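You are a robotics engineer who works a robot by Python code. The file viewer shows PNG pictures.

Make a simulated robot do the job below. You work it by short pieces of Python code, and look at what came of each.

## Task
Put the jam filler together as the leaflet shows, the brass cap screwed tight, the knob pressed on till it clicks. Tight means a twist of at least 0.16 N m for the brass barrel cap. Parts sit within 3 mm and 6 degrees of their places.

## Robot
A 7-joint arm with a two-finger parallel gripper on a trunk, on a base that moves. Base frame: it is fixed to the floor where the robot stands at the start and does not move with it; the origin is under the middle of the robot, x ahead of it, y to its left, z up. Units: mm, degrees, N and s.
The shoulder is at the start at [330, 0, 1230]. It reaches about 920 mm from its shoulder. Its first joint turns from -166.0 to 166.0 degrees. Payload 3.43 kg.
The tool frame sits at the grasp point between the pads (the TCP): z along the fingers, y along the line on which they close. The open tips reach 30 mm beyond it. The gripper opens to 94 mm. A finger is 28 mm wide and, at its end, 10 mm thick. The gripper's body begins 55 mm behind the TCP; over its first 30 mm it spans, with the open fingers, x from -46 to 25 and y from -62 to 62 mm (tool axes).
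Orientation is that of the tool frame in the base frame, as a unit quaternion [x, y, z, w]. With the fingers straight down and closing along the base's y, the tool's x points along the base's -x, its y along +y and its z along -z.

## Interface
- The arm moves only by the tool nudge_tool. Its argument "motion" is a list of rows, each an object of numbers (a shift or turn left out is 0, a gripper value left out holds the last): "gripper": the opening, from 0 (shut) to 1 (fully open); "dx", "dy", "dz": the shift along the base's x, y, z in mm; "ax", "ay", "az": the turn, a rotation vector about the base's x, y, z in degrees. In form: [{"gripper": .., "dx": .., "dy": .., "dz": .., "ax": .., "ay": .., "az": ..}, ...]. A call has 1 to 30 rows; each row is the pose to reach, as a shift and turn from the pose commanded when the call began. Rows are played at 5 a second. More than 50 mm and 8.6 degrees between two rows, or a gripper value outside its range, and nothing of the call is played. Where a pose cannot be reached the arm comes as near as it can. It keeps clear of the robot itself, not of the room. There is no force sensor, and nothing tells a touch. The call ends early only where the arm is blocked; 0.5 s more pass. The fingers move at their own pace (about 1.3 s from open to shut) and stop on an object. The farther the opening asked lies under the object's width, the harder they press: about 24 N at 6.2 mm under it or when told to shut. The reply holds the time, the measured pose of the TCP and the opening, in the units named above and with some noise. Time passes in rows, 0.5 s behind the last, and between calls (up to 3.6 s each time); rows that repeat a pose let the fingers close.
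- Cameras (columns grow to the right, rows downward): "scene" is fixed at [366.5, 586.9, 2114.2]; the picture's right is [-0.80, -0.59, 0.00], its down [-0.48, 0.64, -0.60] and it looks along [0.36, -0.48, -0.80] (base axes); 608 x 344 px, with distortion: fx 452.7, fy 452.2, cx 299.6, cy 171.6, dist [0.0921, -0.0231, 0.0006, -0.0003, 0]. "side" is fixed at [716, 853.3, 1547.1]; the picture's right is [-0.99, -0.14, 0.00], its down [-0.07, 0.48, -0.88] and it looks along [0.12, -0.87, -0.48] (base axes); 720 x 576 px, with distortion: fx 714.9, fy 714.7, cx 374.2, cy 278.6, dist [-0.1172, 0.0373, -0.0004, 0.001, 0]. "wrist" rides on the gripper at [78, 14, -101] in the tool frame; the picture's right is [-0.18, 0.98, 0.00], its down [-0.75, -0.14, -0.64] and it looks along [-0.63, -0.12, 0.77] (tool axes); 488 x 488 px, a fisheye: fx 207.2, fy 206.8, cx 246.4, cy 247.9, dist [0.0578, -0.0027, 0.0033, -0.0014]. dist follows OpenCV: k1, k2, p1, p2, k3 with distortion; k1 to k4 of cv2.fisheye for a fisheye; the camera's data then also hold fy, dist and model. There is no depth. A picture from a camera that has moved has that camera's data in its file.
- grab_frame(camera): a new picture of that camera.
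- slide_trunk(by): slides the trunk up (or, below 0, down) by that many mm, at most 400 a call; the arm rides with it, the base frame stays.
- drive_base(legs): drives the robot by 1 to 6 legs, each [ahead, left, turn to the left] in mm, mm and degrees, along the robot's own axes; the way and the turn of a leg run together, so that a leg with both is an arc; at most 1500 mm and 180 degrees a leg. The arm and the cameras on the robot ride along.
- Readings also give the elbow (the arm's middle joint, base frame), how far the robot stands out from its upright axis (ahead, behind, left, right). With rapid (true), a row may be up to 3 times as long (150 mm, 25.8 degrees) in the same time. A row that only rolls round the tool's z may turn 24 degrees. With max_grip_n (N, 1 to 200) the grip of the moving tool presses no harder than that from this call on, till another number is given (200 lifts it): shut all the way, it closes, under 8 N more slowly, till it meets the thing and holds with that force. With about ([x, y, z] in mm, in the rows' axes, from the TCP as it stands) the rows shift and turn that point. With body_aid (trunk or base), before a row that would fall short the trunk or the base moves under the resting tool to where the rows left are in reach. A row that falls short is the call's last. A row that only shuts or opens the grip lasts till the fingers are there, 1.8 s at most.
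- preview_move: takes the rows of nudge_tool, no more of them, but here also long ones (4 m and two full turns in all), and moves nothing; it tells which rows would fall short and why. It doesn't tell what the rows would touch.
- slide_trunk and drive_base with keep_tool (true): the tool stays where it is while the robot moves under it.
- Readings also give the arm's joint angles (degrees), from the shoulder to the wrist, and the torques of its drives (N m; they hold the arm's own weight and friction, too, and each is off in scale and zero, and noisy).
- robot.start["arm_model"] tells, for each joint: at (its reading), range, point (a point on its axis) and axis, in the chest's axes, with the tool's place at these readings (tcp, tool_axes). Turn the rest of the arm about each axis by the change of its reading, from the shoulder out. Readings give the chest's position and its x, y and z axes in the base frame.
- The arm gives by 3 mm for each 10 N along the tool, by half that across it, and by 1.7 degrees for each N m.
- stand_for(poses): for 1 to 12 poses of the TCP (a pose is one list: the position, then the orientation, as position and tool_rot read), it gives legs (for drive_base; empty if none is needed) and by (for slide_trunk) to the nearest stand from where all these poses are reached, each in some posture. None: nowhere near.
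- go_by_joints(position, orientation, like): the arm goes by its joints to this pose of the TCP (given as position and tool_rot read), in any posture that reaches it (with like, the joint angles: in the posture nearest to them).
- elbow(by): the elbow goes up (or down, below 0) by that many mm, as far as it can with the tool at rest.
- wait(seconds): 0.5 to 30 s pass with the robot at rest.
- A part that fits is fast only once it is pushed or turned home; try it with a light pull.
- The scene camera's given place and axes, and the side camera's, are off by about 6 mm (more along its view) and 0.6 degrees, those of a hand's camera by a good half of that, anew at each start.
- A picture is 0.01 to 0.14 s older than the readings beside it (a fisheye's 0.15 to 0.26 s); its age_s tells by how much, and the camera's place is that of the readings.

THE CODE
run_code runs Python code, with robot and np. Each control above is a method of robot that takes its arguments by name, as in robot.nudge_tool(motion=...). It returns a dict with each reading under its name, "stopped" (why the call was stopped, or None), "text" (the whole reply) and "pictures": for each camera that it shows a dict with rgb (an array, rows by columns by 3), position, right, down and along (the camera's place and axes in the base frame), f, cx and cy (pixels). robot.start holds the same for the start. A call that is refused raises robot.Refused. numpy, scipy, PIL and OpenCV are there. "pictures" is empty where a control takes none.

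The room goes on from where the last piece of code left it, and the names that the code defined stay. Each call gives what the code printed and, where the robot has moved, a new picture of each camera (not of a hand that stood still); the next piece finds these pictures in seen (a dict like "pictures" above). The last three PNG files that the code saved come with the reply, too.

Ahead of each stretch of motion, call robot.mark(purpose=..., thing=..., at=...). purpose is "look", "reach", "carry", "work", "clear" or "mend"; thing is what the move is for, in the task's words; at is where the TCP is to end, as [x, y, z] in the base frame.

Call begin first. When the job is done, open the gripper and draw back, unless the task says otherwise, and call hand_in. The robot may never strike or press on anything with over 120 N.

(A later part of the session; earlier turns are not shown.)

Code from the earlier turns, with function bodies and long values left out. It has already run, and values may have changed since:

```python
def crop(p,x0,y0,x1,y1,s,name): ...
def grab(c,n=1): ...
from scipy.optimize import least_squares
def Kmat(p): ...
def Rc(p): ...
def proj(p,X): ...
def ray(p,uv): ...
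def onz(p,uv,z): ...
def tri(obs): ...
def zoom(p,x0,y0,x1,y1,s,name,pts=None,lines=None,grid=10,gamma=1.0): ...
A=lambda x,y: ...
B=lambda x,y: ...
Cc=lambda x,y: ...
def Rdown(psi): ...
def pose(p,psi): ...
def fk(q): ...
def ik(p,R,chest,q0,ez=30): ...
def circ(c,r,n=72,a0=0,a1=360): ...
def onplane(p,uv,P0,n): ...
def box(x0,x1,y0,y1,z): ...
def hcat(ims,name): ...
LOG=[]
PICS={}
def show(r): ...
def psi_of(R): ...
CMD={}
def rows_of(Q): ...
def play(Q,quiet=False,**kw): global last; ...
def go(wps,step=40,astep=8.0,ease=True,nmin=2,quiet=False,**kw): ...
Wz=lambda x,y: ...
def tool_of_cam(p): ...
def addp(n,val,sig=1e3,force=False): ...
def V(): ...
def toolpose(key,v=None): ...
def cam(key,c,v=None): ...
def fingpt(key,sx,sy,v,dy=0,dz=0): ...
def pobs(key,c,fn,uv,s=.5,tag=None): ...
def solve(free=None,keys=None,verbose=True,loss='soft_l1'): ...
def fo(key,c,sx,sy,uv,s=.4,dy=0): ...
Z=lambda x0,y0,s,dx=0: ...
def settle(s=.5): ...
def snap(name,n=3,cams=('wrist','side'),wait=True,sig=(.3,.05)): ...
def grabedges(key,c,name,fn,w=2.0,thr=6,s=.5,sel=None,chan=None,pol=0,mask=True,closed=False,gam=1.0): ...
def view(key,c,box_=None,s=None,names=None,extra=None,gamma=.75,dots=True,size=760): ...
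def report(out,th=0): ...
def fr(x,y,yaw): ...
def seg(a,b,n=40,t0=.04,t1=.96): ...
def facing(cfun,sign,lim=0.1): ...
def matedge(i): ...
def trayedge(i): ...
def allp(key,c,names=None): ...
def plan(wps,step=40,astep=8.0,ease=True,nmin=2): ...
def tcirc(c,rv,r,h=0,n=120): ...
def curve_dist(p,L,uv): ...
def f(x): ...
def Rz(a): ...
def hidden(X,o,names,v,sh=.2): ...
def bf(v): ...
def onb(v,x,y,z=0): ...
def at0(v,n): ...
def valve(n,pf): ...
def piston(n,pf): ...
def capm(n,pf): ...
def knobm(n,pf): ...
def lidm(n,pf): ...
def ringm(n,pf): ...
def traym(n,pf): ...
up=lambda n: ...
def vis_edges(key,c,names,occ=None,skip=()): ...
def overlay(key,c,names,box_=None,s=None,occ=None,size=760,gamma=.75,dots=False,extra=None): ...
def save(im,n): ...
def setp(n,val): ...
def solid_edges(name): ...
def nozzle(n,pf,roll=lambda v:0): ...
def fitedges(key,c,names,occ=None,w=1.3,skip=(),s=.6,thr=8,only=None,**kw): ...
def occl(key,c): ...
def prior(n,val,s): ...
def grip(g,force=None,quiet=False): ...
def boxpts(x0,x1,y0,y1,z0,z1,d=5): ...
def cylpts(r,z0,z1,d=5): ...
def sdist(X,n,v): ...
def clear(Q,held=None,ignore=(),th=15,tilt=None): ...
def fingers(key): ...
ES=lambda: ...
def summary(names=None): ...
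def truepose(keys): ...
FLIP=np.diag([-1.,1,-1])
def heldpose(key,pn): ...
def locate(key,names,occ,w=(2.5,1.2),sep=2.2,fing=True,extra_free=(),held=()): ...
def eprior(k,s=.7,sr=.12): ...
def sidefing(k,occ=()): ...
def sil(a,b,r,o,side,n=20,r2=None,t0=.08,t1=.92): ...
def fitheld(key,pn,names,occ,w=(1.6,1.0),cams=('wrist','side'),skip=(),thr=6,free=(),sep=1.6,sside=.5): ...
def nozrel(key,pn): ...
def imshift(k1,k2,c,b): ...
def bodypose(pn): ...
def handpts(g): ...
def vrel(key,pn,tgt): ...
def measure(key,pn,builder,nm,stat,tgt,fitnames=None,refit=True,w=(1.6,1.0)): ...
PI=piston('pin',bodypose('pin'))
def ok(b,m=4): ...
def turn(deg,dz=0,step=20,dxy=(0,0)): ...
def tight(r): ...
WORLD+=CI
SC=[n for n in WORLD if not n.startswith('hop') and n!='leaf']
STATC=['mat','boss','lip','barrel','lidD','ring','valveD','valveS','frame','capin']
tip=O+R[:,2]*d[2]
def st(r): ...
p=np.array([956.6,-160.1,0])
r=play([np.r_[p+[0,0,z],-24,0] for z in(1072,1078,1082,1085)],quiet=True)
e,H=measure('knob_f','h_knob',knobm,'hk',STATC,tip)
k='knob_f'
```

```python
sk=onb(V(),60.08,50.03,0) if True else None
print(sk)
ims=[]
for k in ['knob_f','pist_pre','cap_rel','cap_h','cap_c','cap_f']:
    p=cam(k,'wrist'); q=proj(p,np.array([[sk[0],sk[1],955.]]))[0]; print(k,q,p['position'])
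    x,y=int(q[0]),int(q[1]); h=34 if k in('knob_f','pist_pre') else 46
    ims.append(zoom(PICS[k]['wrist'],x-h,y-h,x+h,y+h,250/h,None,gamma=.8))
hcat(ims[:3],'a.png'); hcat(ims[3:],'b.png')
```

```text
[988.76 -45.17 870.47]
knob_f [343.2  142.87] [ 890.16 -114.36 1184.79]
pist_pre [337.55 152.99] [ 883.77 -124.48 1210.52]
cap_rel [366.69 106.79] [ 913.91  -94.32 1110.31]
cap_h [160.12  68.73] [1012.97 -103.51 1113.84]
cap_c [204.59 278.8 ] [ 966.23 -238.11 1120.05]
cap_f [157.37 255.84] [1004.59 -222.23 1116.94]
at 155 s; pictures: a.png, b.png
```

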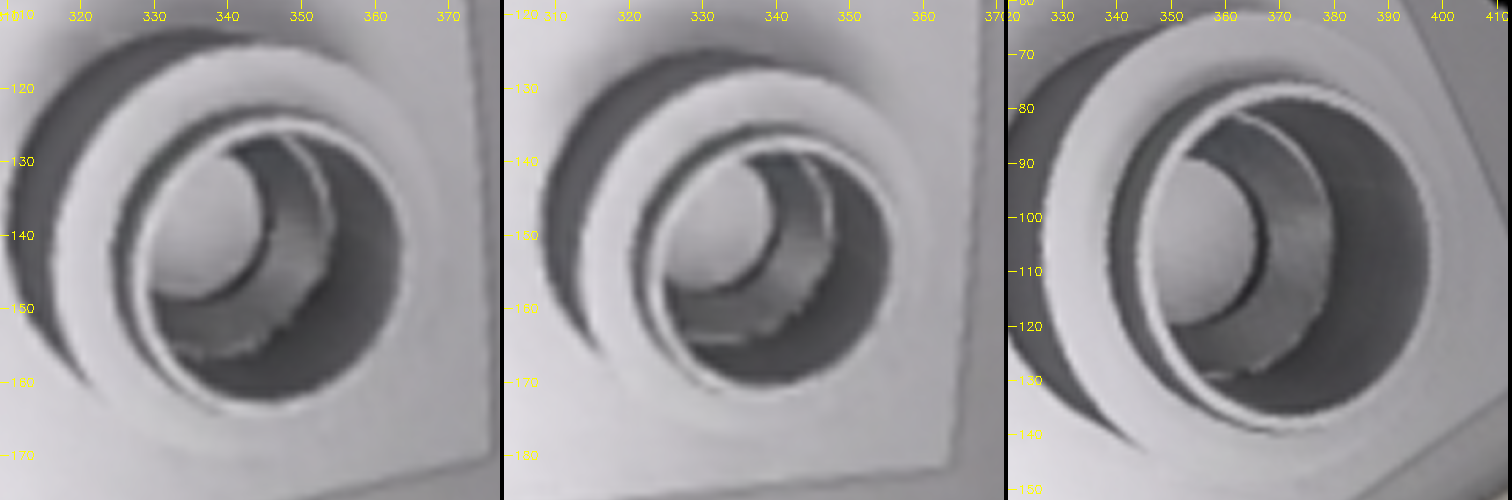

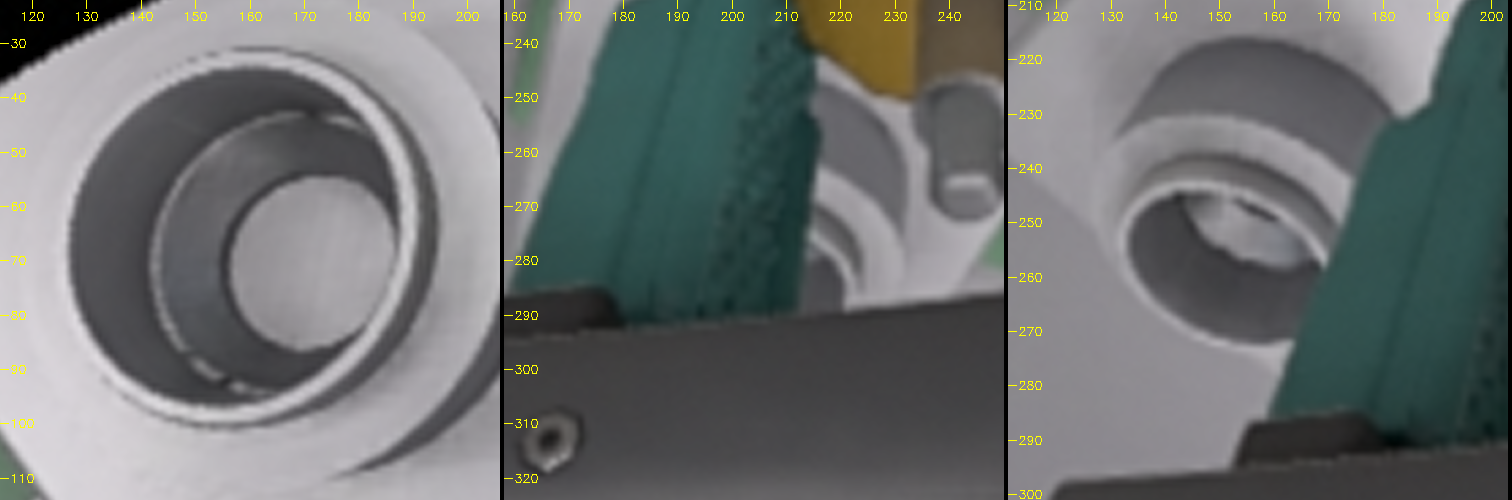

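```python
def fitrz(key,uv):
    p=cam(key,'wrist'); uv=np.array(uv,float)
    def f(x):
        P_=np.array([onz(p,u[0],u[1],x[1]) if False else onzz(p,u,x[1]) for u in uv]); return np.hypot(P_[:,0]-sk[0],P_[:,1]-sk[1])-x[0]
    s=least_squares(f,[13,930]); print(key,s.x,np.round(s.fun,2)); return s.x
for k in('cap_h',): 
    eprior(k); locate(k,STATC[:-1],SC+fingers(k))
```

```text
cap_h 468 e [-1.3   0.21 -0.66 -0.26 -0.04  0.06] +- [0.09 0.1  0.17 0.06 0.03 0.03]
cap_h [ 956.23 -159.58 1013.78] -reading [-0.87  0.62  0.18] -cam [-0.86  0.03 -0.66] -cmd [0.53 1.33 0.58] rot-cmd [-0.39  0.17  0.12]
at 155 s; pictures: none, as the robot has not moved
```

```python
def fitrz(key,uv):
    p=cam(key,'wrist'); uv=np.array(uv,float)
    def f(x):
        P_=onz(p,uv,x[1]); return np.hypot(P_[:,0]-sk[0],P_[:,1]-sk[1])-x[0]
    s=least_squares(f,[13,930]); print(key,s.x,np.round(s.fun,2)); return s.x
s=250/46
U=lambda pts,o:[(x/s+o[0],y/s+o[1]) for x,y in pts]
fitrz('cap_h',U([(230,265),(320,176),(305,353),(258,205),(255,330),(365,188)],(114,22)))
fitrz('cap_h',U([(151,255),(300,108),(260,393),(195,155),(185,350)],(114,22)))
addp('sfl',[12.8,930],[3,10],force=True); addp('scn',[21,940],[3,10],force=True)
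def cfn(pn): return lambda v,o:circ(np.r_[onb(v,60.08,50.03,0)[:2],v[pn][1]],v[pn][0],60)
ims=[]
for k in('cap_h','cap_rel','knob_f'):
    p=cam(k,'wrist'); o=p['position']
    def sel(X,q,i): 
        P_=X+(o-X)*(964.6-X[2])/(o[2]-X[2]); return np.hypot(*(P_[:2]-sk[:2]))<19.5
    grabedges(k,'wrist','sfl',cfn('sfl'),w=2,sel=sel,mask=False)
solve(free=['sfl'],keys=['cap_h','cap_rel','knob_f']);
for k in('cap_h','cap_rel','knob_f'):
    p=cam(k,'wrist'); q=proj(p,np.array([[sk[0],sk[1],955.]]))[0]; x,y=int(q[0]),int(q[1]); h=40
    ims.append(overlay(k,'wrist',['lip','boss'],[x-h,y-h,x+h,y+h],6,occ=SC,dots=True,extra=[cfn('sfl')(V(),0)]))
hcat(ims,'a.png')
```

```text
cap_h [ 13.38 928.73] [ 0.13 -0.2   0.4  -0.21  0.27 -0.4 ]
cap_h [ 20.08 942.47] [-0.09  0.47 -0.12  0.19 -0.44]
sfl [ 12.99 930.07] +- [0.09 0.28]
at 155 s; pictures: a.png
```

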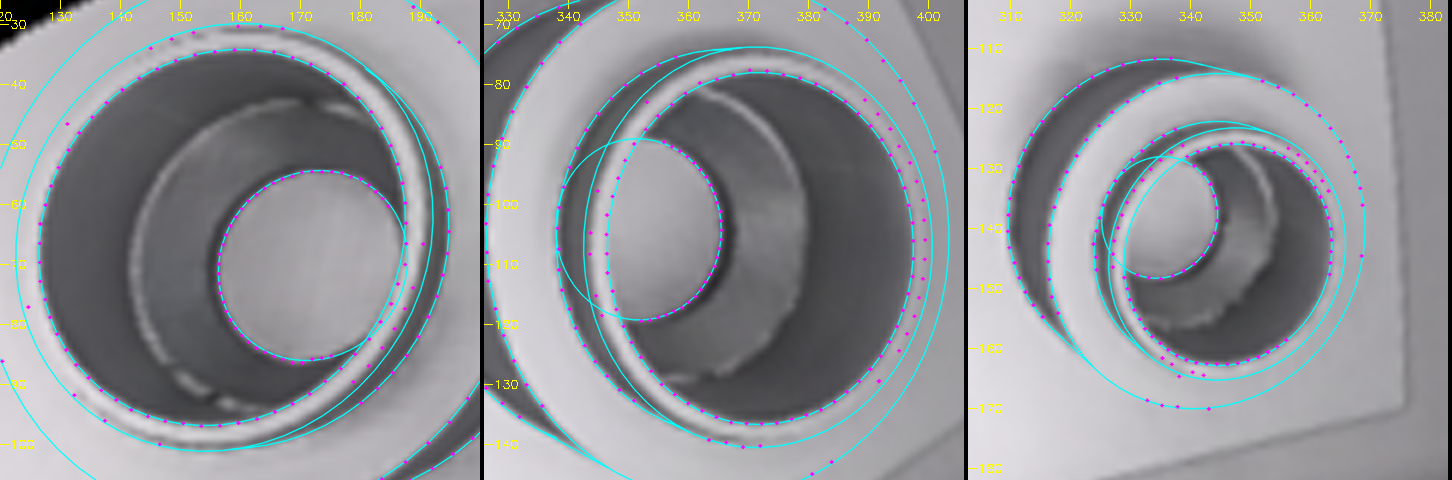

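```python
addp('kin',[60.02,-69.73,162.4,0,0,0],[.5,.5,1,.5,.5,.01],force=True)
KI=knobm('knobin',bodypose('kin'))
hcat([overlay('knob_f','side',['valveD','valveS','ring'],[380,340,440,430],9,occ=SC),zoom(PICS['knob_f']['side'],380,340,440,430,9,None)],'a.png')
WORLD+=KI; SC=[n for n in WORLD if not n.startswith('hop') and n!='leaf']
c0=dict(CMD); CMD.update(p=np.array([956.8,-160.1,1074.8]),g=52)
wv=[([935,-150.4,1090],-24,52),([895,-128,1085],-24,52),([790,-58,1010],-24,34),([766.5,-43.9,965],-24,34),([766.3,-43.9,940],-24,34)]
Q=plan(wv,step=36); PREV=False; b=clear(Q); PREV=True; print(Q.round(1)); CMD.update(c0)
```

```text
rows 10 clearance: hand-knobinH 7.2@0.2, hand-valveS 11.1@9.2
[[ 943.4 -154.4 1087.2  -24.    52. ]
 [ 913.  -138.6 1088.2  -24.    52. ]
 [ 883.7 -121.  1082.   -24.    34. ]
 [ 856.6 -103.2 1069.5  -24.    34. ]
 [ 831.7  -86.1 1052.1  -24.    34. ]
 [ 808.8  -70.3 1031.2  -24.    34. ]
 [ 787.7  -56.6 1007.1  -24.    34. ]
 [ 769.8  -45.8  979.4  -24.    34. ]
 [ 766.4  -43.9  952.2  -24.    34. ]
 [ 766.3  -43.9  940.   -24.    34. ]]
at 155 s; pictures: a.png
```

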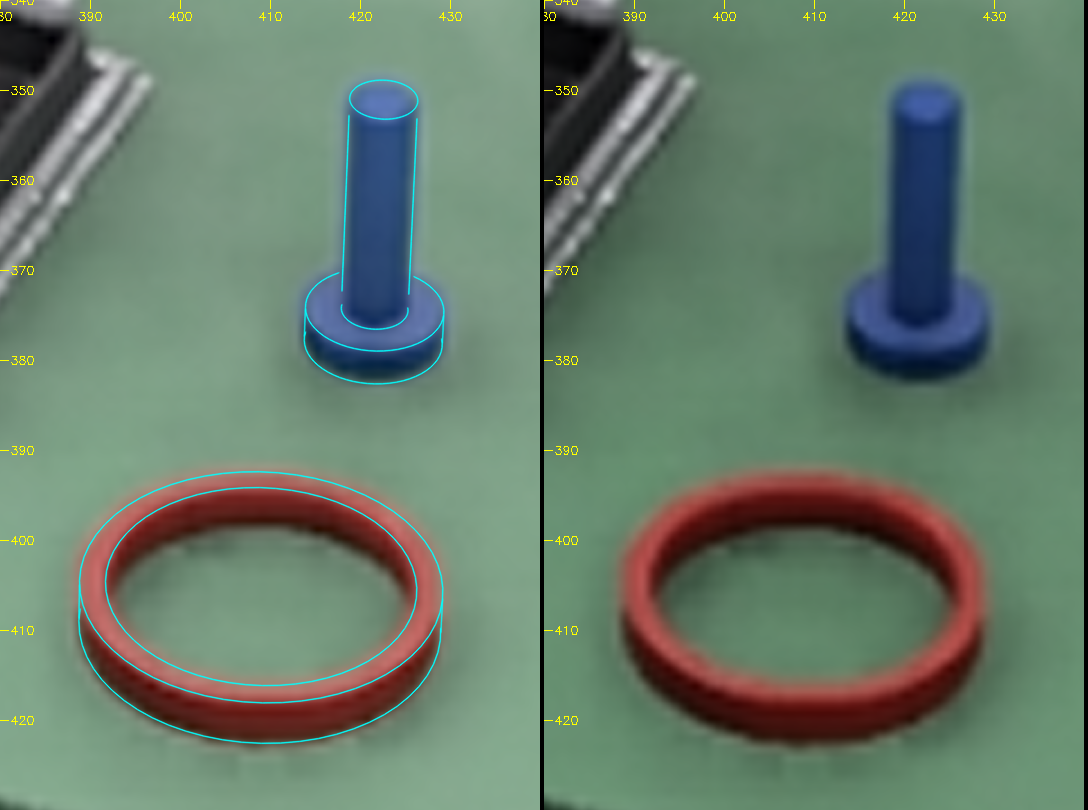

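```python
robot.mark(purpose='work',thing='knob',at=[956.6,-160.1,1076])
r=play([[956.6,-160.1,z,-24,0] for z in(1080,1076.5,1074.5)],quiet=True); st(r)
robot.mark(purpose='clear',thing='knob',at=[913,-138.6,1090])
r=grip(54,quiet=True); st(r)
wv=[([937,-151.2,1093],-24,54),([880,-120,1088],-24,54),([790,-58,1012],-24,32),([766.5,-43.9,965],-24,32),([766.3,-43.9,940],-24,32)]
Q=plan(wv,step=33); b=clear(Q); ok(b,5)
robot.mark(purpose='reach',thing='valve',at=[766,-43.9,939.5])
r=play(Q)
k='valve_at'; d=snap(k,sig=(1,.12)); eprior(k)
locate(k,['mat','boss','lip','barrel','lidD','ring','valveD','valveS','frame'],SC+fingers(k))
v=V(); t,R=toolpose(k,v); Rh=R@FLIP
print('tool',t,'valve rel (fwd,left,up)',Rh.T@(np.r_[v['valvep'],870.5]-t))
hcat([overlay(k,'wrist',['valveS','valveD'],[200,140,290,240],7,occ=SC+fingers(k),dots=True),overlay(k,'side',KI+['capin','barrel','pinR'],[295,212,335,305],8,occ=SC)],'a.png')
```

```text
cmd z 1074.5 pos [954.5, -159.8, 1078.0] err [-2.1  0.3  3.5] tq [-1.58, 16.54, 9.34, 1.1, -0.83, -0.21, 0.19] gap 36.3
cmd z 1074.5 pos [954.2, -159.0, 1074.4] err [-2.4  1.1 -0.1] tq [-0.96, 18.36, 10.14, 1.31, -0.98, -0.19, 0.21] gap 53.3
rows 11 clearance: hand-knobinH 8.2@0.2, hand-valveS 10.1@10.0
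every row is in reach
{'stopped': None, 't': 159.5, 'position': [764.0, -43.8, 940.5], 'tool_rot': [0.21, 0.978, 0.0, 0.001], 'finger_gap': 31.6, 'joint angles': [56.3, 84.8, -101.3, 135.0, 78.1, -85.8, 103.9], 'joint torques': [-0.17, 13.33, 9.69, 3.24, -0.94, -0.12, 0.11], 'elbow': [603.1, -346.0, 1176.3]}
cmd [766.3 -43.9 940. ] -24.0 err [-2.3  0.1  0.5] rot err [-0.02 -0.11 -0.24]
tool by cam [764.5  -42.41 939.21] - cmd [-1.8   1.49 -0.79] - reading [ 0.4   1.59 -1.49] rot [-0.21 -0.22 -0.1 ] gap 31.6
valve_at 444 e [ 0.52 -1.66 -0.63  0.18  0.33 -0.2 ] +- [0.1  0.07 0.11 0.04 0.08 0.02]
valve_at [765.12 -43.6  938.58] -reading [ 1.02  0.4  -2.12] -cam [ 0.63 -1.2  -0.63] -cmd [-1.18  0.3  -1.42] rot-cmd [-0.03  0.11 -0.31]
tool [765.01 -44.06 938.58] valve rel (fwd,left,up) [  0.63   0.6  -68.08]
at 160 s; pictures: scene, wrist, side, a.png
```

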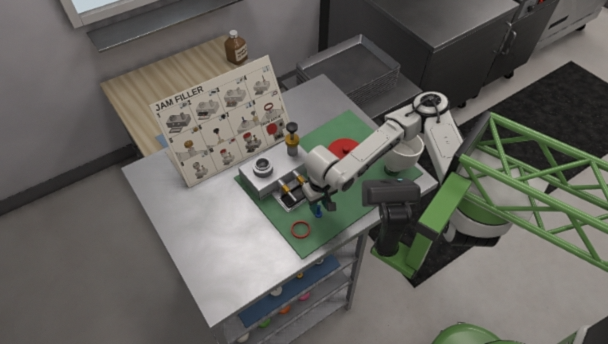

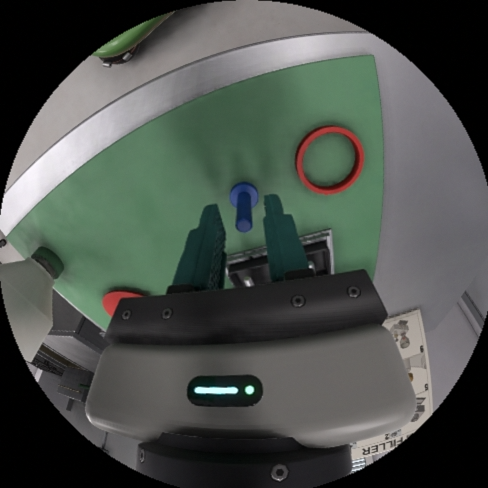

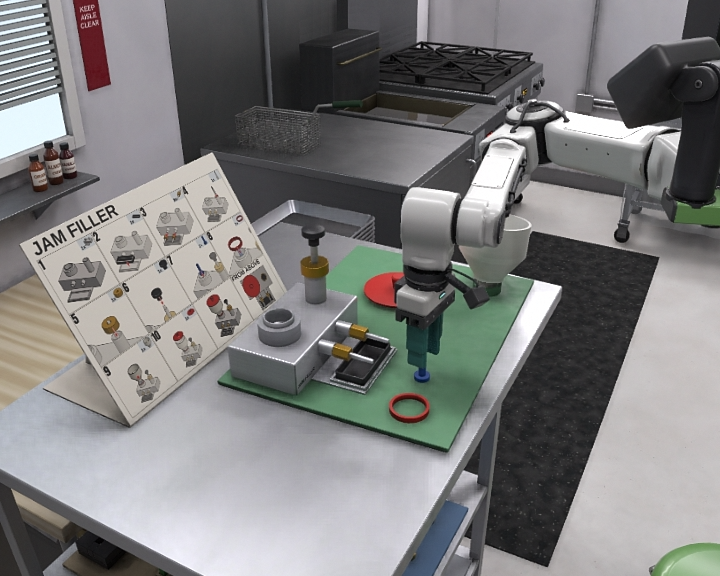

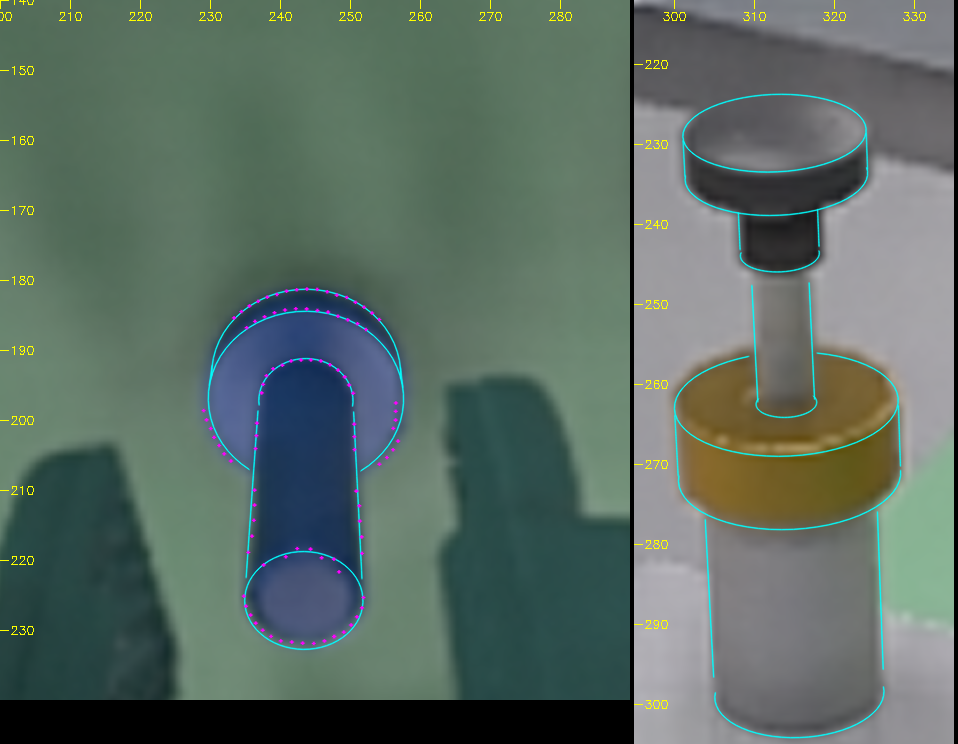

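```python
r=grip(0,18,quiet=True); st(r)
for n in('valveD','valveS'): WORLD.remove(n)
SC=[n for n in WORLD if not n.startswith('hop') and n!='leaf']
STATC=['mat','boss','lip','barrel','lidD','ring','frame','capin']
k='valve_grip'; d=snap(k,sig=(1,.12),wait=False); eprior(k)
addp('h_valve',[.6,.45,-68.1,0,0,0],[.7,.3,.5,1,1,.01],force=True)
H=valve('hv',heldpose(k,'h_valve'))
fitheld(k,'h_valve',H,SC+H,cams=('wrist',))
HP=np.vstack([cylpts(12,61,68.1),cylpts(5.7,17,61)])
Q=plan([([769,-44,985],-24,0),([880,-45,1052],-24,0),([975,-45.2,1058],-24,0),([989.0,-45.2,1040],-24,0),([989.3,-45.2,1013],-24,0)],step=33)
b=clear(Q,HP,ignore=('boss',)); print(Q.round(1))
save(overlay(k,'wrist',H,[200,160,290,250],7,occ=SC+H+fingers(k),dots=True),'a.png')
```

```text
cmd z 940.0 pos [763.8, -43.9, 941.0] err [-2.5  0.   1. ] tq [0.11, 13.03, 9.01, 3.55, -1.09, -0.05, 0.24] gap 10.5
tool by cam [764.18 -42.37 939.51] - cmd [-2.12  1.53 -0.49] - reading [ 0.38  1.53 -1.49] rot [-0.19 -0.15 -0.1 ] gap 10.5
h_valve [  0.23   0.41 -68.21  -0.9   -0.2   -0.  ] +- [0.2  0.15 0.46 0.45 0.36 0.01]
rows 12 clearance: held-mat 5.6@0.2, held-lip 8.7@11.5
every row is in reach
[[ 766.7  -43.9  956.8  -24.     0. ]
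 [ 769.4  -44.   987.2  -24.     0. ]
 [ 786.8  -44.2 1011.8  -24.     0. ]
 [ 812.   -44.5 1028.9  -24.     0. ]
 [ 839.8  -44.8 1041.6  -24.     0. ]
 [ 869.1  -45.  1050.2  -24.     0. ]
 [ 899.4  -45.1 1054.   -24.     0. ]
 [ 929.9  -45.1 1056.3  -24.     0. ]
 [ 960.4  -45.2 1057.7  -24.     0. ]
 [ 986.5  -45.2 1047.7  -24.     0. ]
 [ 989.3  -45.2 1023.7  -24.     0. ]
 [ 989.3  -45.2 1013.   -24.     0. ]]
at 162 s; pictures: scene, wrist, side, a.png
```

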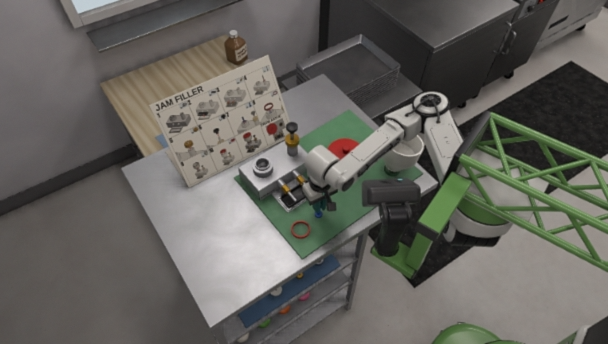

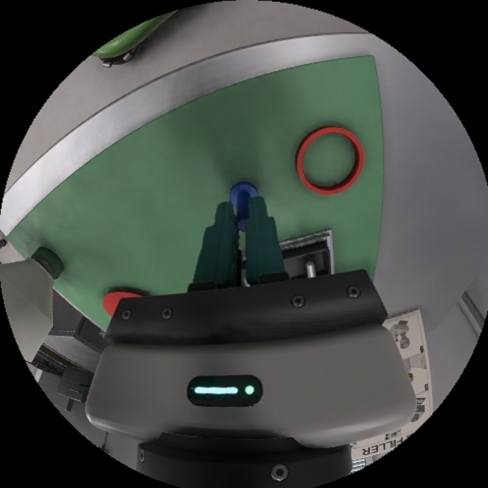

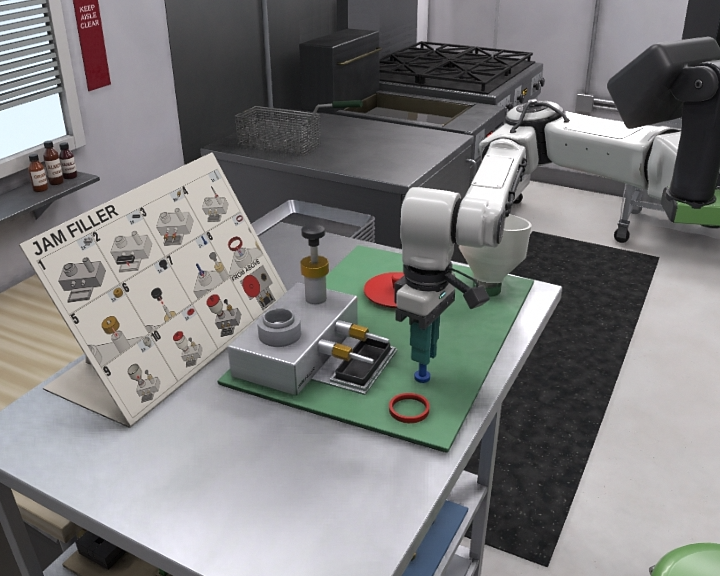

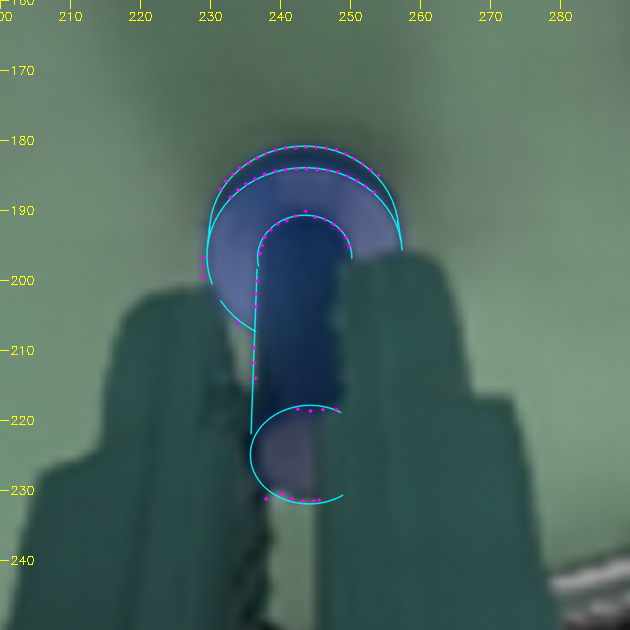

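```python
Q=plan([([769,-44,985],-24,0),([880,-45,1054],-24,0),([975,-45.2,1062],-24,0),([989.3,-45.2,1046],-24,0),([989.6,-45.2,1013],-24,0)],step=30)
b=clear(Q,HP,ignore=('boss',)); ok(b,5)
robot.mark(purpose='carry',thing='valve',at=[988.8,-45.2,998.5])
r=play(Q)
floor=np.r_[sk[:2],929.8]
prior('h_valve',V()['h_valve'],[.4,.2,.3,.7,.7,.01])
e,H=measure('valve_pre','h_valve',valve,'hv',STATC,floor)
k='valve_pre'
hcat([overlay(k,'wrist',H+['lip','boss'],[190,140,300,250],6,occ=SC+H+fingers(k),dots=True),overlay(k,'side',H+['lip','boss'],[250,275,310,350],9,occ=SC+H+fingers(k),dots=True)],'a.png')
```

```text
rows 13 clearance: held-mat 5.3@0.2, held-lip 8.4@12.5
every row is in reach
{'stopped': None, 't': 164.6, 'position': [988.2, -46.8, 1012.0], 'tool_rot': [0.21, 0.978, 0.0, 0.001], 'finger_gap': 10.5, 'joint angles': [33.6, 89.5, -90.4, 84.2, 89.3, -89.5, 74.7], 'joint torques': [-0.44, 19.46, 10.67, 2.11, -1.09, -0.19, 0.22], 'elbow': [701.3, -236.5, 1220.2]}
cmd [ 989.6  -45.2 1013. ] -24.0 err [-1.4 -1.6 -1. ] rot err [-0.02 -0.11 -0.24]
tool by cam [ 988.8   -46.3  1012.73] - cmd [-0.8  -1.1  -0.27] - reading [0.7  0.7  0.43] rot [-0.12 -0.3  -0.15] gap 10.5
valve_pre 367 e [-0.94  0.06 -2.4  -0.21  0.22 -0.  ] +- [0.09 0.09 0.16 0.04 0.06 0.04]
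valve_pre [ 987.97  -45.78 1010.33] -reading [-0.13  1.22 -1.97] -cam [-0.84  0.52 -2.4 ] -cmd [-1.63 -0.58 -2.67] rot-cmd [-0.33 -0.08 -0.15]
h_valve [  0.19   0.46 -68.26  -1.29  -0.27  -0.  ] +- [0.34 0.18 0.29 0.34 0.42 0.01]
bottom - target [-0.44 -1.12 12.28] tilt (x,y) deg [0.2  1.62]
at 165 s; pictures: scene, wrist, side, a.png
```

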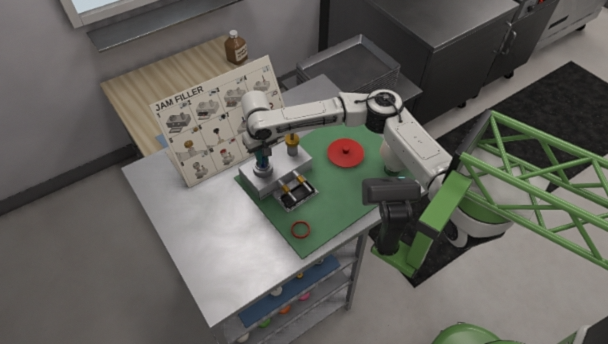

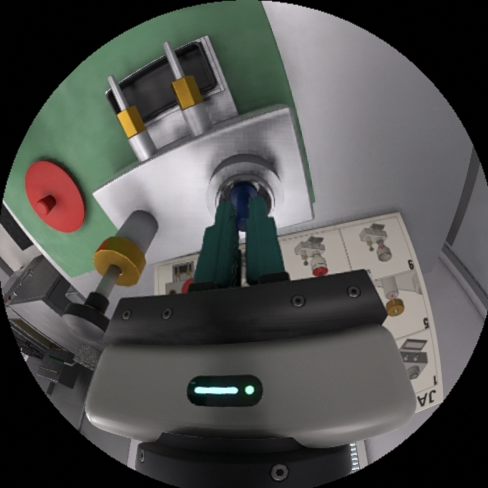

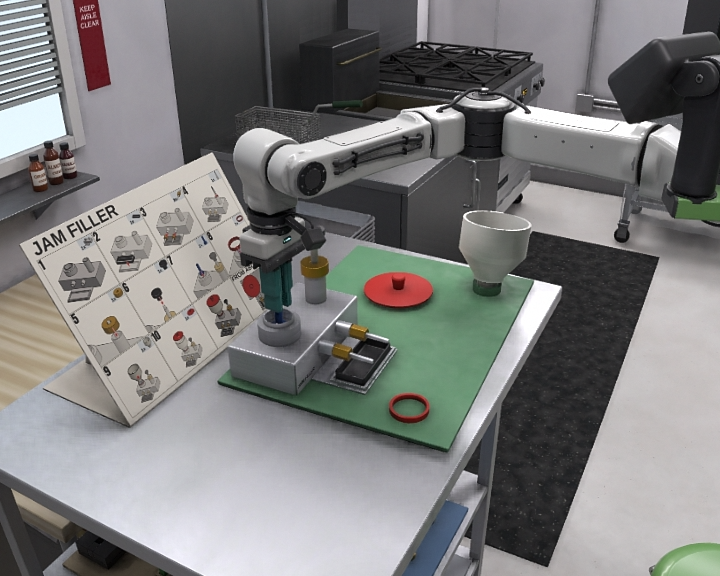

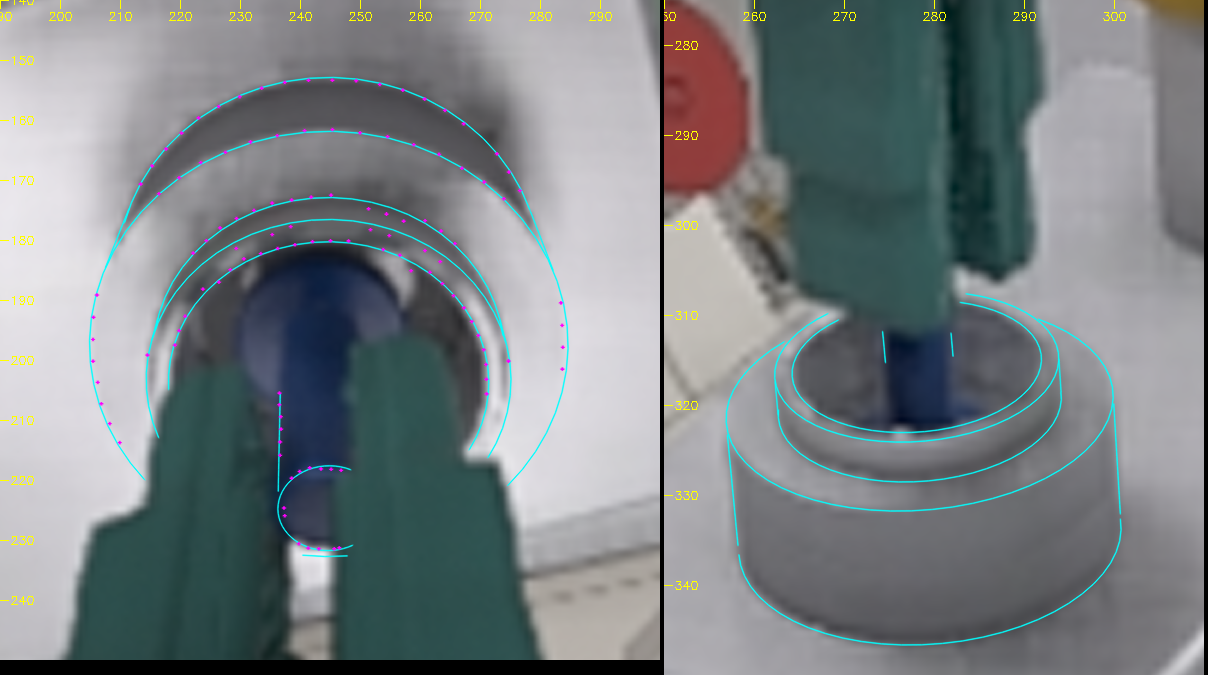

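```python
r=play([[989.9,-44.3,z,-24,0] for z in(1008,1003.5,1000.5,998.3)],quiet=True); st(r)
prior('h_valve',V()['h_valve'],[.4,.2,.6,.7,.7,.01])
e,H=measure('valve_in','h_valve',valve,'hv',STATC,floor); st(LOG[-1][1])
k='valve_in'
hcat([overlay(k,'wrist',H+['lip','boss'],[190,140,300,250],6,occ=SC+H+fingers(k),dots=True),overlay(k,'side',H+['lip','boss'],[250,275,310,350],9,occ=SC+H+fingers(k),dots=True)],'a.png')
```

```text
cmd z 998.3 pos [988.9, -45.0, 999.9] err [-1.  -0.7  1.6] tq [-0.19, 17.48, 9.48, 1.82, -0.93, 0.18, 0.2] gap 10.5
tool by cam [ 990.12  -44.5  1000.14] - cmd [ 0.22 -0.2   1.84] - reading [1.32 0.5  0.24] rot [-0.29 -0.19 -0.14] gap 10.5
valve_in 346 e [-1.13 -0.19 -1.3  -0.17  0.15 -0.01] +- [0.08 0.1  0.18 0.04 0.06 0.04]
valve_in [989.1  -44.22 998.84] -reading [ 0.3   0.78 -1.06] -cam [-1.02  0.27 -1.3 ] -cmd [-0.8   0.08  0.54] rot-cmd [-0.46 -0.04 -0.15]
h_valve [  0.2    0.47 -68.29  -1.35  -0.19  -0.  ] +- [0.36 0.19 0.53 0.4  0.46 0.01]
bottom - target [0.66 0.29 0.75] tilt (x,y) deg [0.34 1.77]
cmd z 998.3 pos [988.8, -45.0, 999.9] err [-1.1 -0.7  1.6] tq [-0.96, 17.59, 9.4, 1.7, -0.83, 0.12, 0.23] gap 10.5
at 167 s; pictures: scene, wrist, side, a.png
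```

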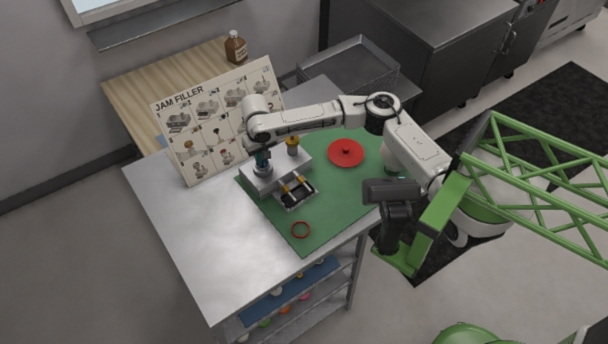

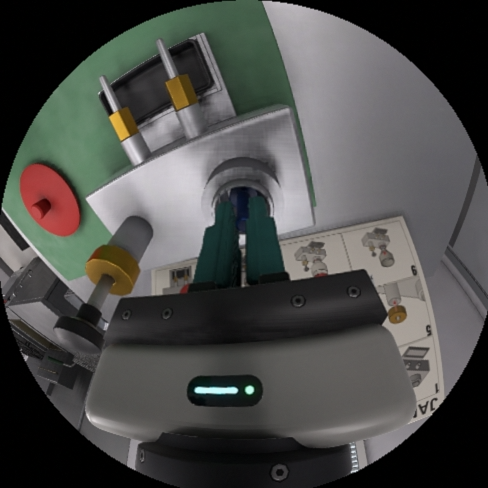

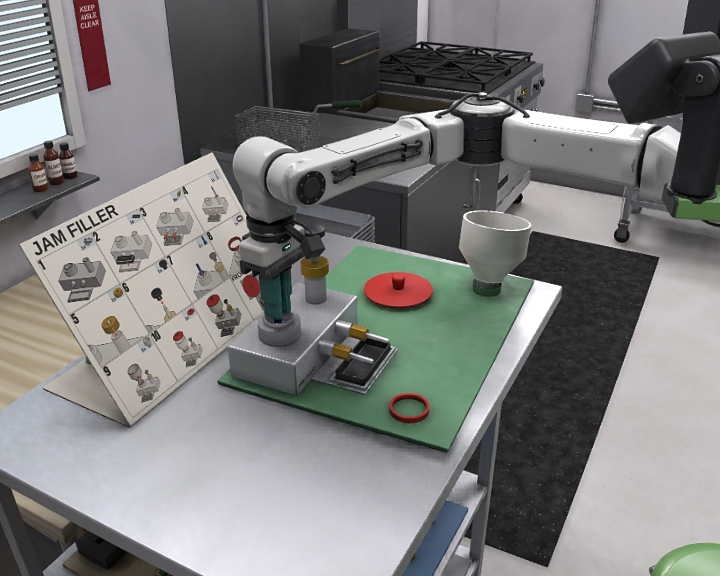

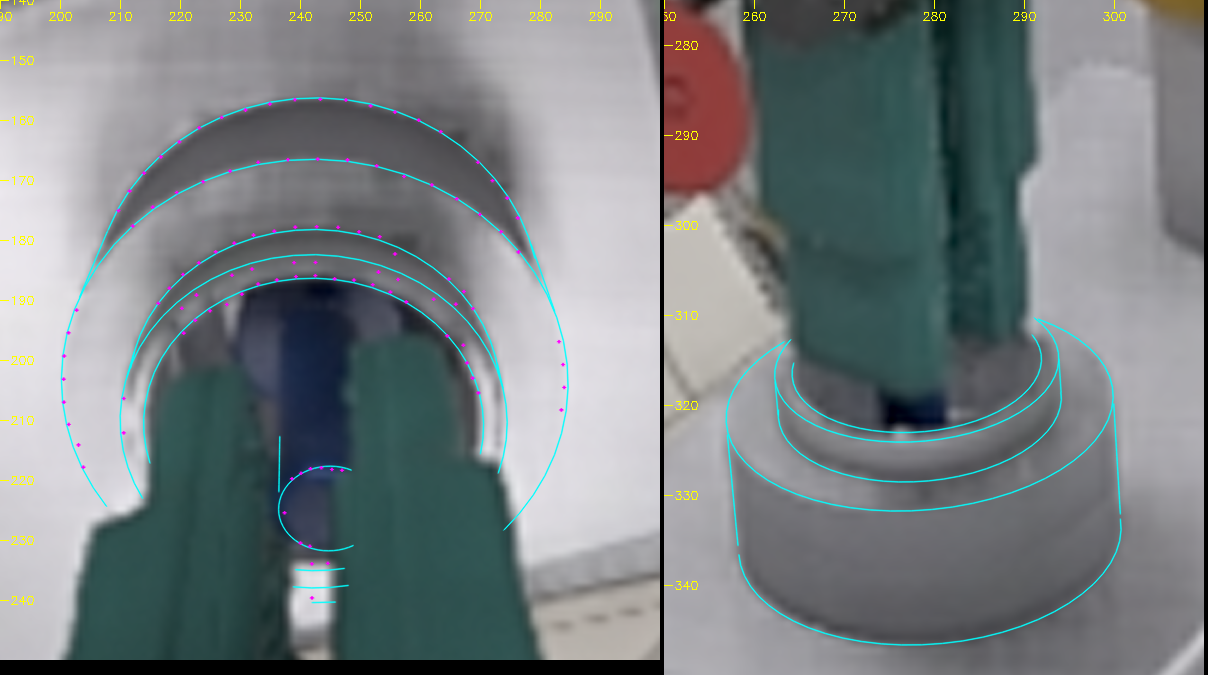

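```python
robot.mark(purpose='clear',thing='valve',at=[975,-39,1022])
r=play([[989.7,-44.4,999.6,-24,30]],quiet=True); st(r)
addp('vin',[60.08,50.03,59.3,0,0,0],[1,1,1,2,2,.01],force=True)
VI=valve('valvein',bodypose('vin')); WORLD+=VI; SC=[n for n in WORLD if not n.startswith('hop') and n!='leaf']
wv=[([978,-39.5,1020],-24,30),([900,-8,1008],-24,74),([800,28,955],-24,74),([779.5,34.6,925],-24,74),([779.3,34.7,907],-24,74)]
Q=plan(wv,step=30); b=clear(Q); print(Q.round(1)); ok(b,3)
robot.mark(purpose='reach',thing='ring',at=[777.8,34.7,902.5])
r=play(Q)
k='ring_at'; d=snap(k,sig=(1,.12)); eprior(k)
locate(k,['mat','boss','lip','barrel','lidD','ring','frame'],SC+fingers(k))
v=V(); t,R=toolpose(k,v); Rh=R@FLIP
print('tool',t,'ring rel (fwd,left,up)',Rh.T@(np.r_[v['rp'],870.5]-t))
hcat([overlay(k,'wrist',['ring'],[160,140,330,270],5,occ=SC+fingers(k),dots=True),overlay(k,'side',['valveinS','lip','boss'],[250,285,310,350],9,occ=['body'])],'a.png')
```

```text
cmd z 999.6 pos [989.9, -45.7, 999.3] err [ 0.2 -1.3 -0.3] tq [-0.09, 18.8, 10.79, 2.24, -1.05, -0.04, 0.21] gap 29.8
rows 11 clearance: hand-mat 6.5@11.0, hand-ring 7.0@11.0, hand-valveinS 8.2@0.2, hand-lip 8.8@0.2
every row is in reach
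[[ 983.8  -41.9 1014.4  -24.    30. ]
 [ 958.9  -31.6 1018.6  -24.    74. ]
 [ 931.9  -20.6 1014.5  -24.    74. ]
 [ 904.9   -9.9 1009.1  -24.    74. ]
 [ 878.3    0.1 1001.5  -24.    74. ]
 [ 852.7    9.6  990.6  -24.    74. ]
 [ 828.2   18.3  976.7  -24.    74. ]
 [ 805.4   26.2  959.8  -24.    74. ]
 [ 785.3   32.7  939.4  -24.    74. ]
 [ 779.4   34.7  917.3  -24.    74. ]
 [ 779.3   34.7  907.   -24.    74. ]]
{'stopped': None, 't': 169.8, 'position': [778.0, 33.2, 908.7], 'tool_rot': [0.209, 0.978, 0.0, 0.001], 'finger_gap': 74.1, 'joint angles': [43.8, 81.0, -104.0, 128.8, 74.0, -85.0, 111.0], 'joint torques': [-0.25, 13.28, 10.02, 4.08, -1.07, -0.08, 0.26], 'elbow': [656.0, -285.5, 1150.2]}
cmd [779.3  34.7 907. ] -24.0 err [-1.3 -1.5  1.7] rot err [-0.02 -0.11 -0.13]
tool by cam [778.18  34.25 907.63] - cmd [-1.12 -0.45  0.63] - reading [ 0.18  0.95 -1.27] rot [ 0.   -0.21 -0.11] gap 74.1
ring_at 246 e [-0.41 -0.96 -0.22 -0.14 -0.13  0.21] +- [0.1  0.08 0.17 0.03 0.09 0.09]
ring_at [777.87  33.75 907.41] -reading [-0.13  0.45 -1.49] -cam [-0.31 -0.5  -0.22] -cmd [-1.43 -0.95  0.41] rot-cmd [-0.14 -0.34  0.1 ]
tool [777.77  33.29 907.41] ring rel (fwd,left,up) [ -0.76   1.29 -36.9 ]
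at 170 s; pictures: scene, wrist, side, a.png
```

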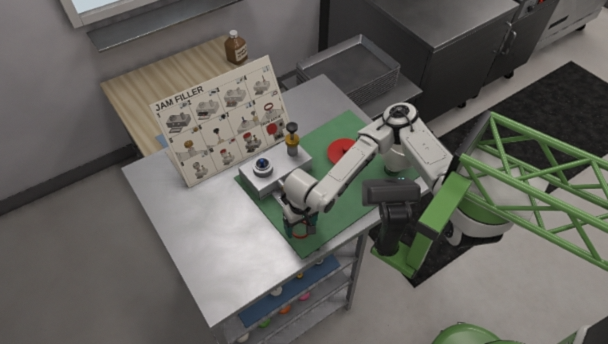

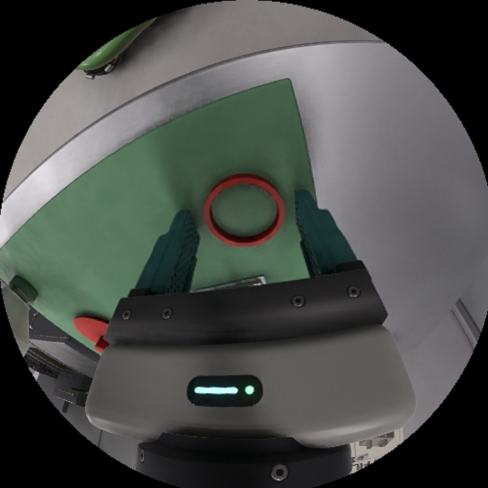

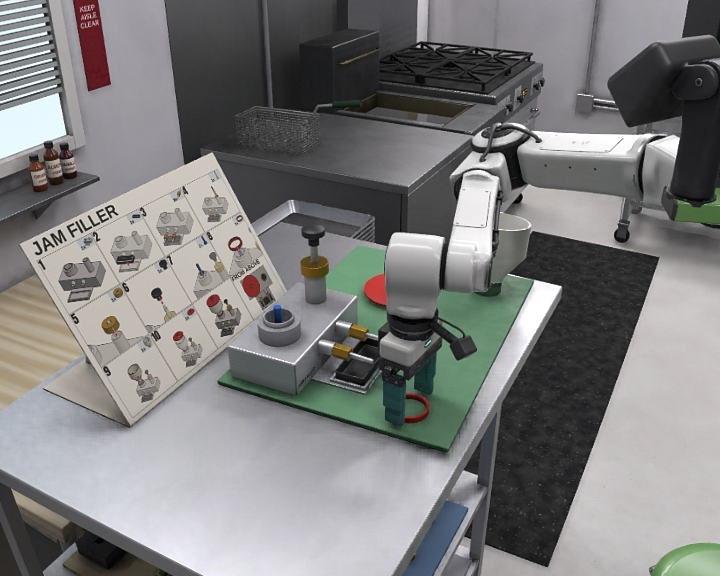

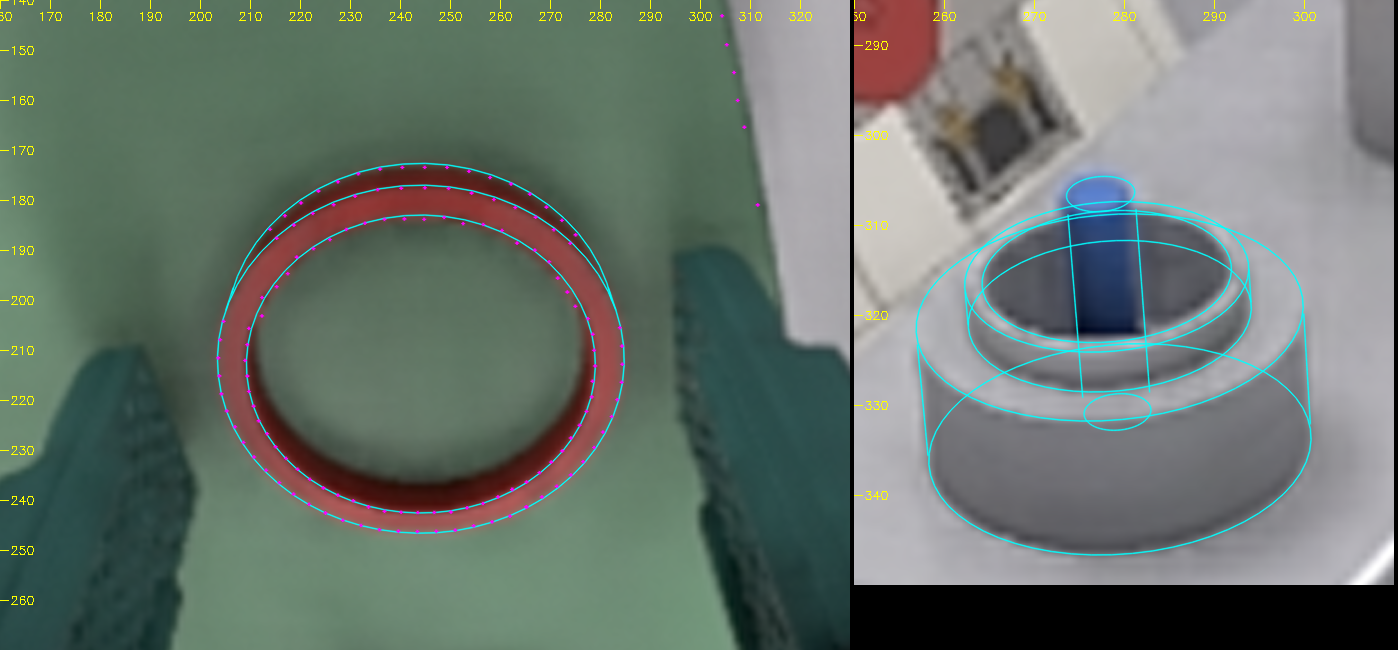

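```python
r=play([[779.1,35.4,904,-24,68],[779.0,35.7,902.3,-24,68],[779.0,35.7,902.3,-24,0]],max_grip_n=14,quiet=True); st(r)
WORLD.remove('ring'); SC=[n for n in WORLD if not n.startswith('hop') and n!='leaf']; STATC.remove('ring')
k='ring_grip'; d=snap(k,sig=(1,.12)); eprior(k)
addp('h_ring',[0,.45,-32,0,0,0],[1,.3,1.5,1,1,.01],force=True)
H=ringm('hr',heldpose(k,'h_ring'))
locate(k,['mat','boss','lip','barrel','lidD','frame'],SC+H+fingers(k))
fitheld(k,'h_ring',H,SC+H,w=(2.2,1.4,1.0))
vrel(k,'h_ring',np.r_[V()['rp'],870.5])
hcat([overlay(k,'wrist',H,[160,140,330,270],5,occ=SC+H+fingers(k),dots=True),overlay(k,'side',H+fingers(k),[378,375,440,432],10,occ=SC+H+fingers(k),dots=True)],'a.png')
```

```text
cmd z 902.3 pos [779.1, 35.3, 903.0] err [ 0.1 -0.4  0.7] tq [-0.64, 13.32, 9.42, 4.07, -1.08, 0.0, 0.19] gap 58.1
tool by cam [779.02  35.37 903.33] - cmd [ 0.02 -0.33  1.03] - reading [-0.18  0.07  0.33] rot [-0.01 -0.11 -0.08] gap 58.0
ring_grip 97 e [ 0.51 -0.52  0.16 -0.04 -0.03 -0.1 ] +- [0.24 0.64 0.56 0.07 0.1  0.1 ]
ring_grip [779.64  35.31 903.49] -reading [0.44 0.01 0.49] -cam [ 0.61 -0.06  0.16] -cmd [ 0.64 -0.39  1.19] rot-cmd [-0.05 -0.14 -0.18]
h_ring [ -0.5    0.49 -32.86  -0.24   0.2    0.  ] +- [0.13 0.08 0.18 0.34 0.27 0.01]
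bottom - target [1.54 0.78 0.13] tilt (x,y) deg [0.15 0.19]
at 172 s; pictures: scene, wrist, side, a.png
```

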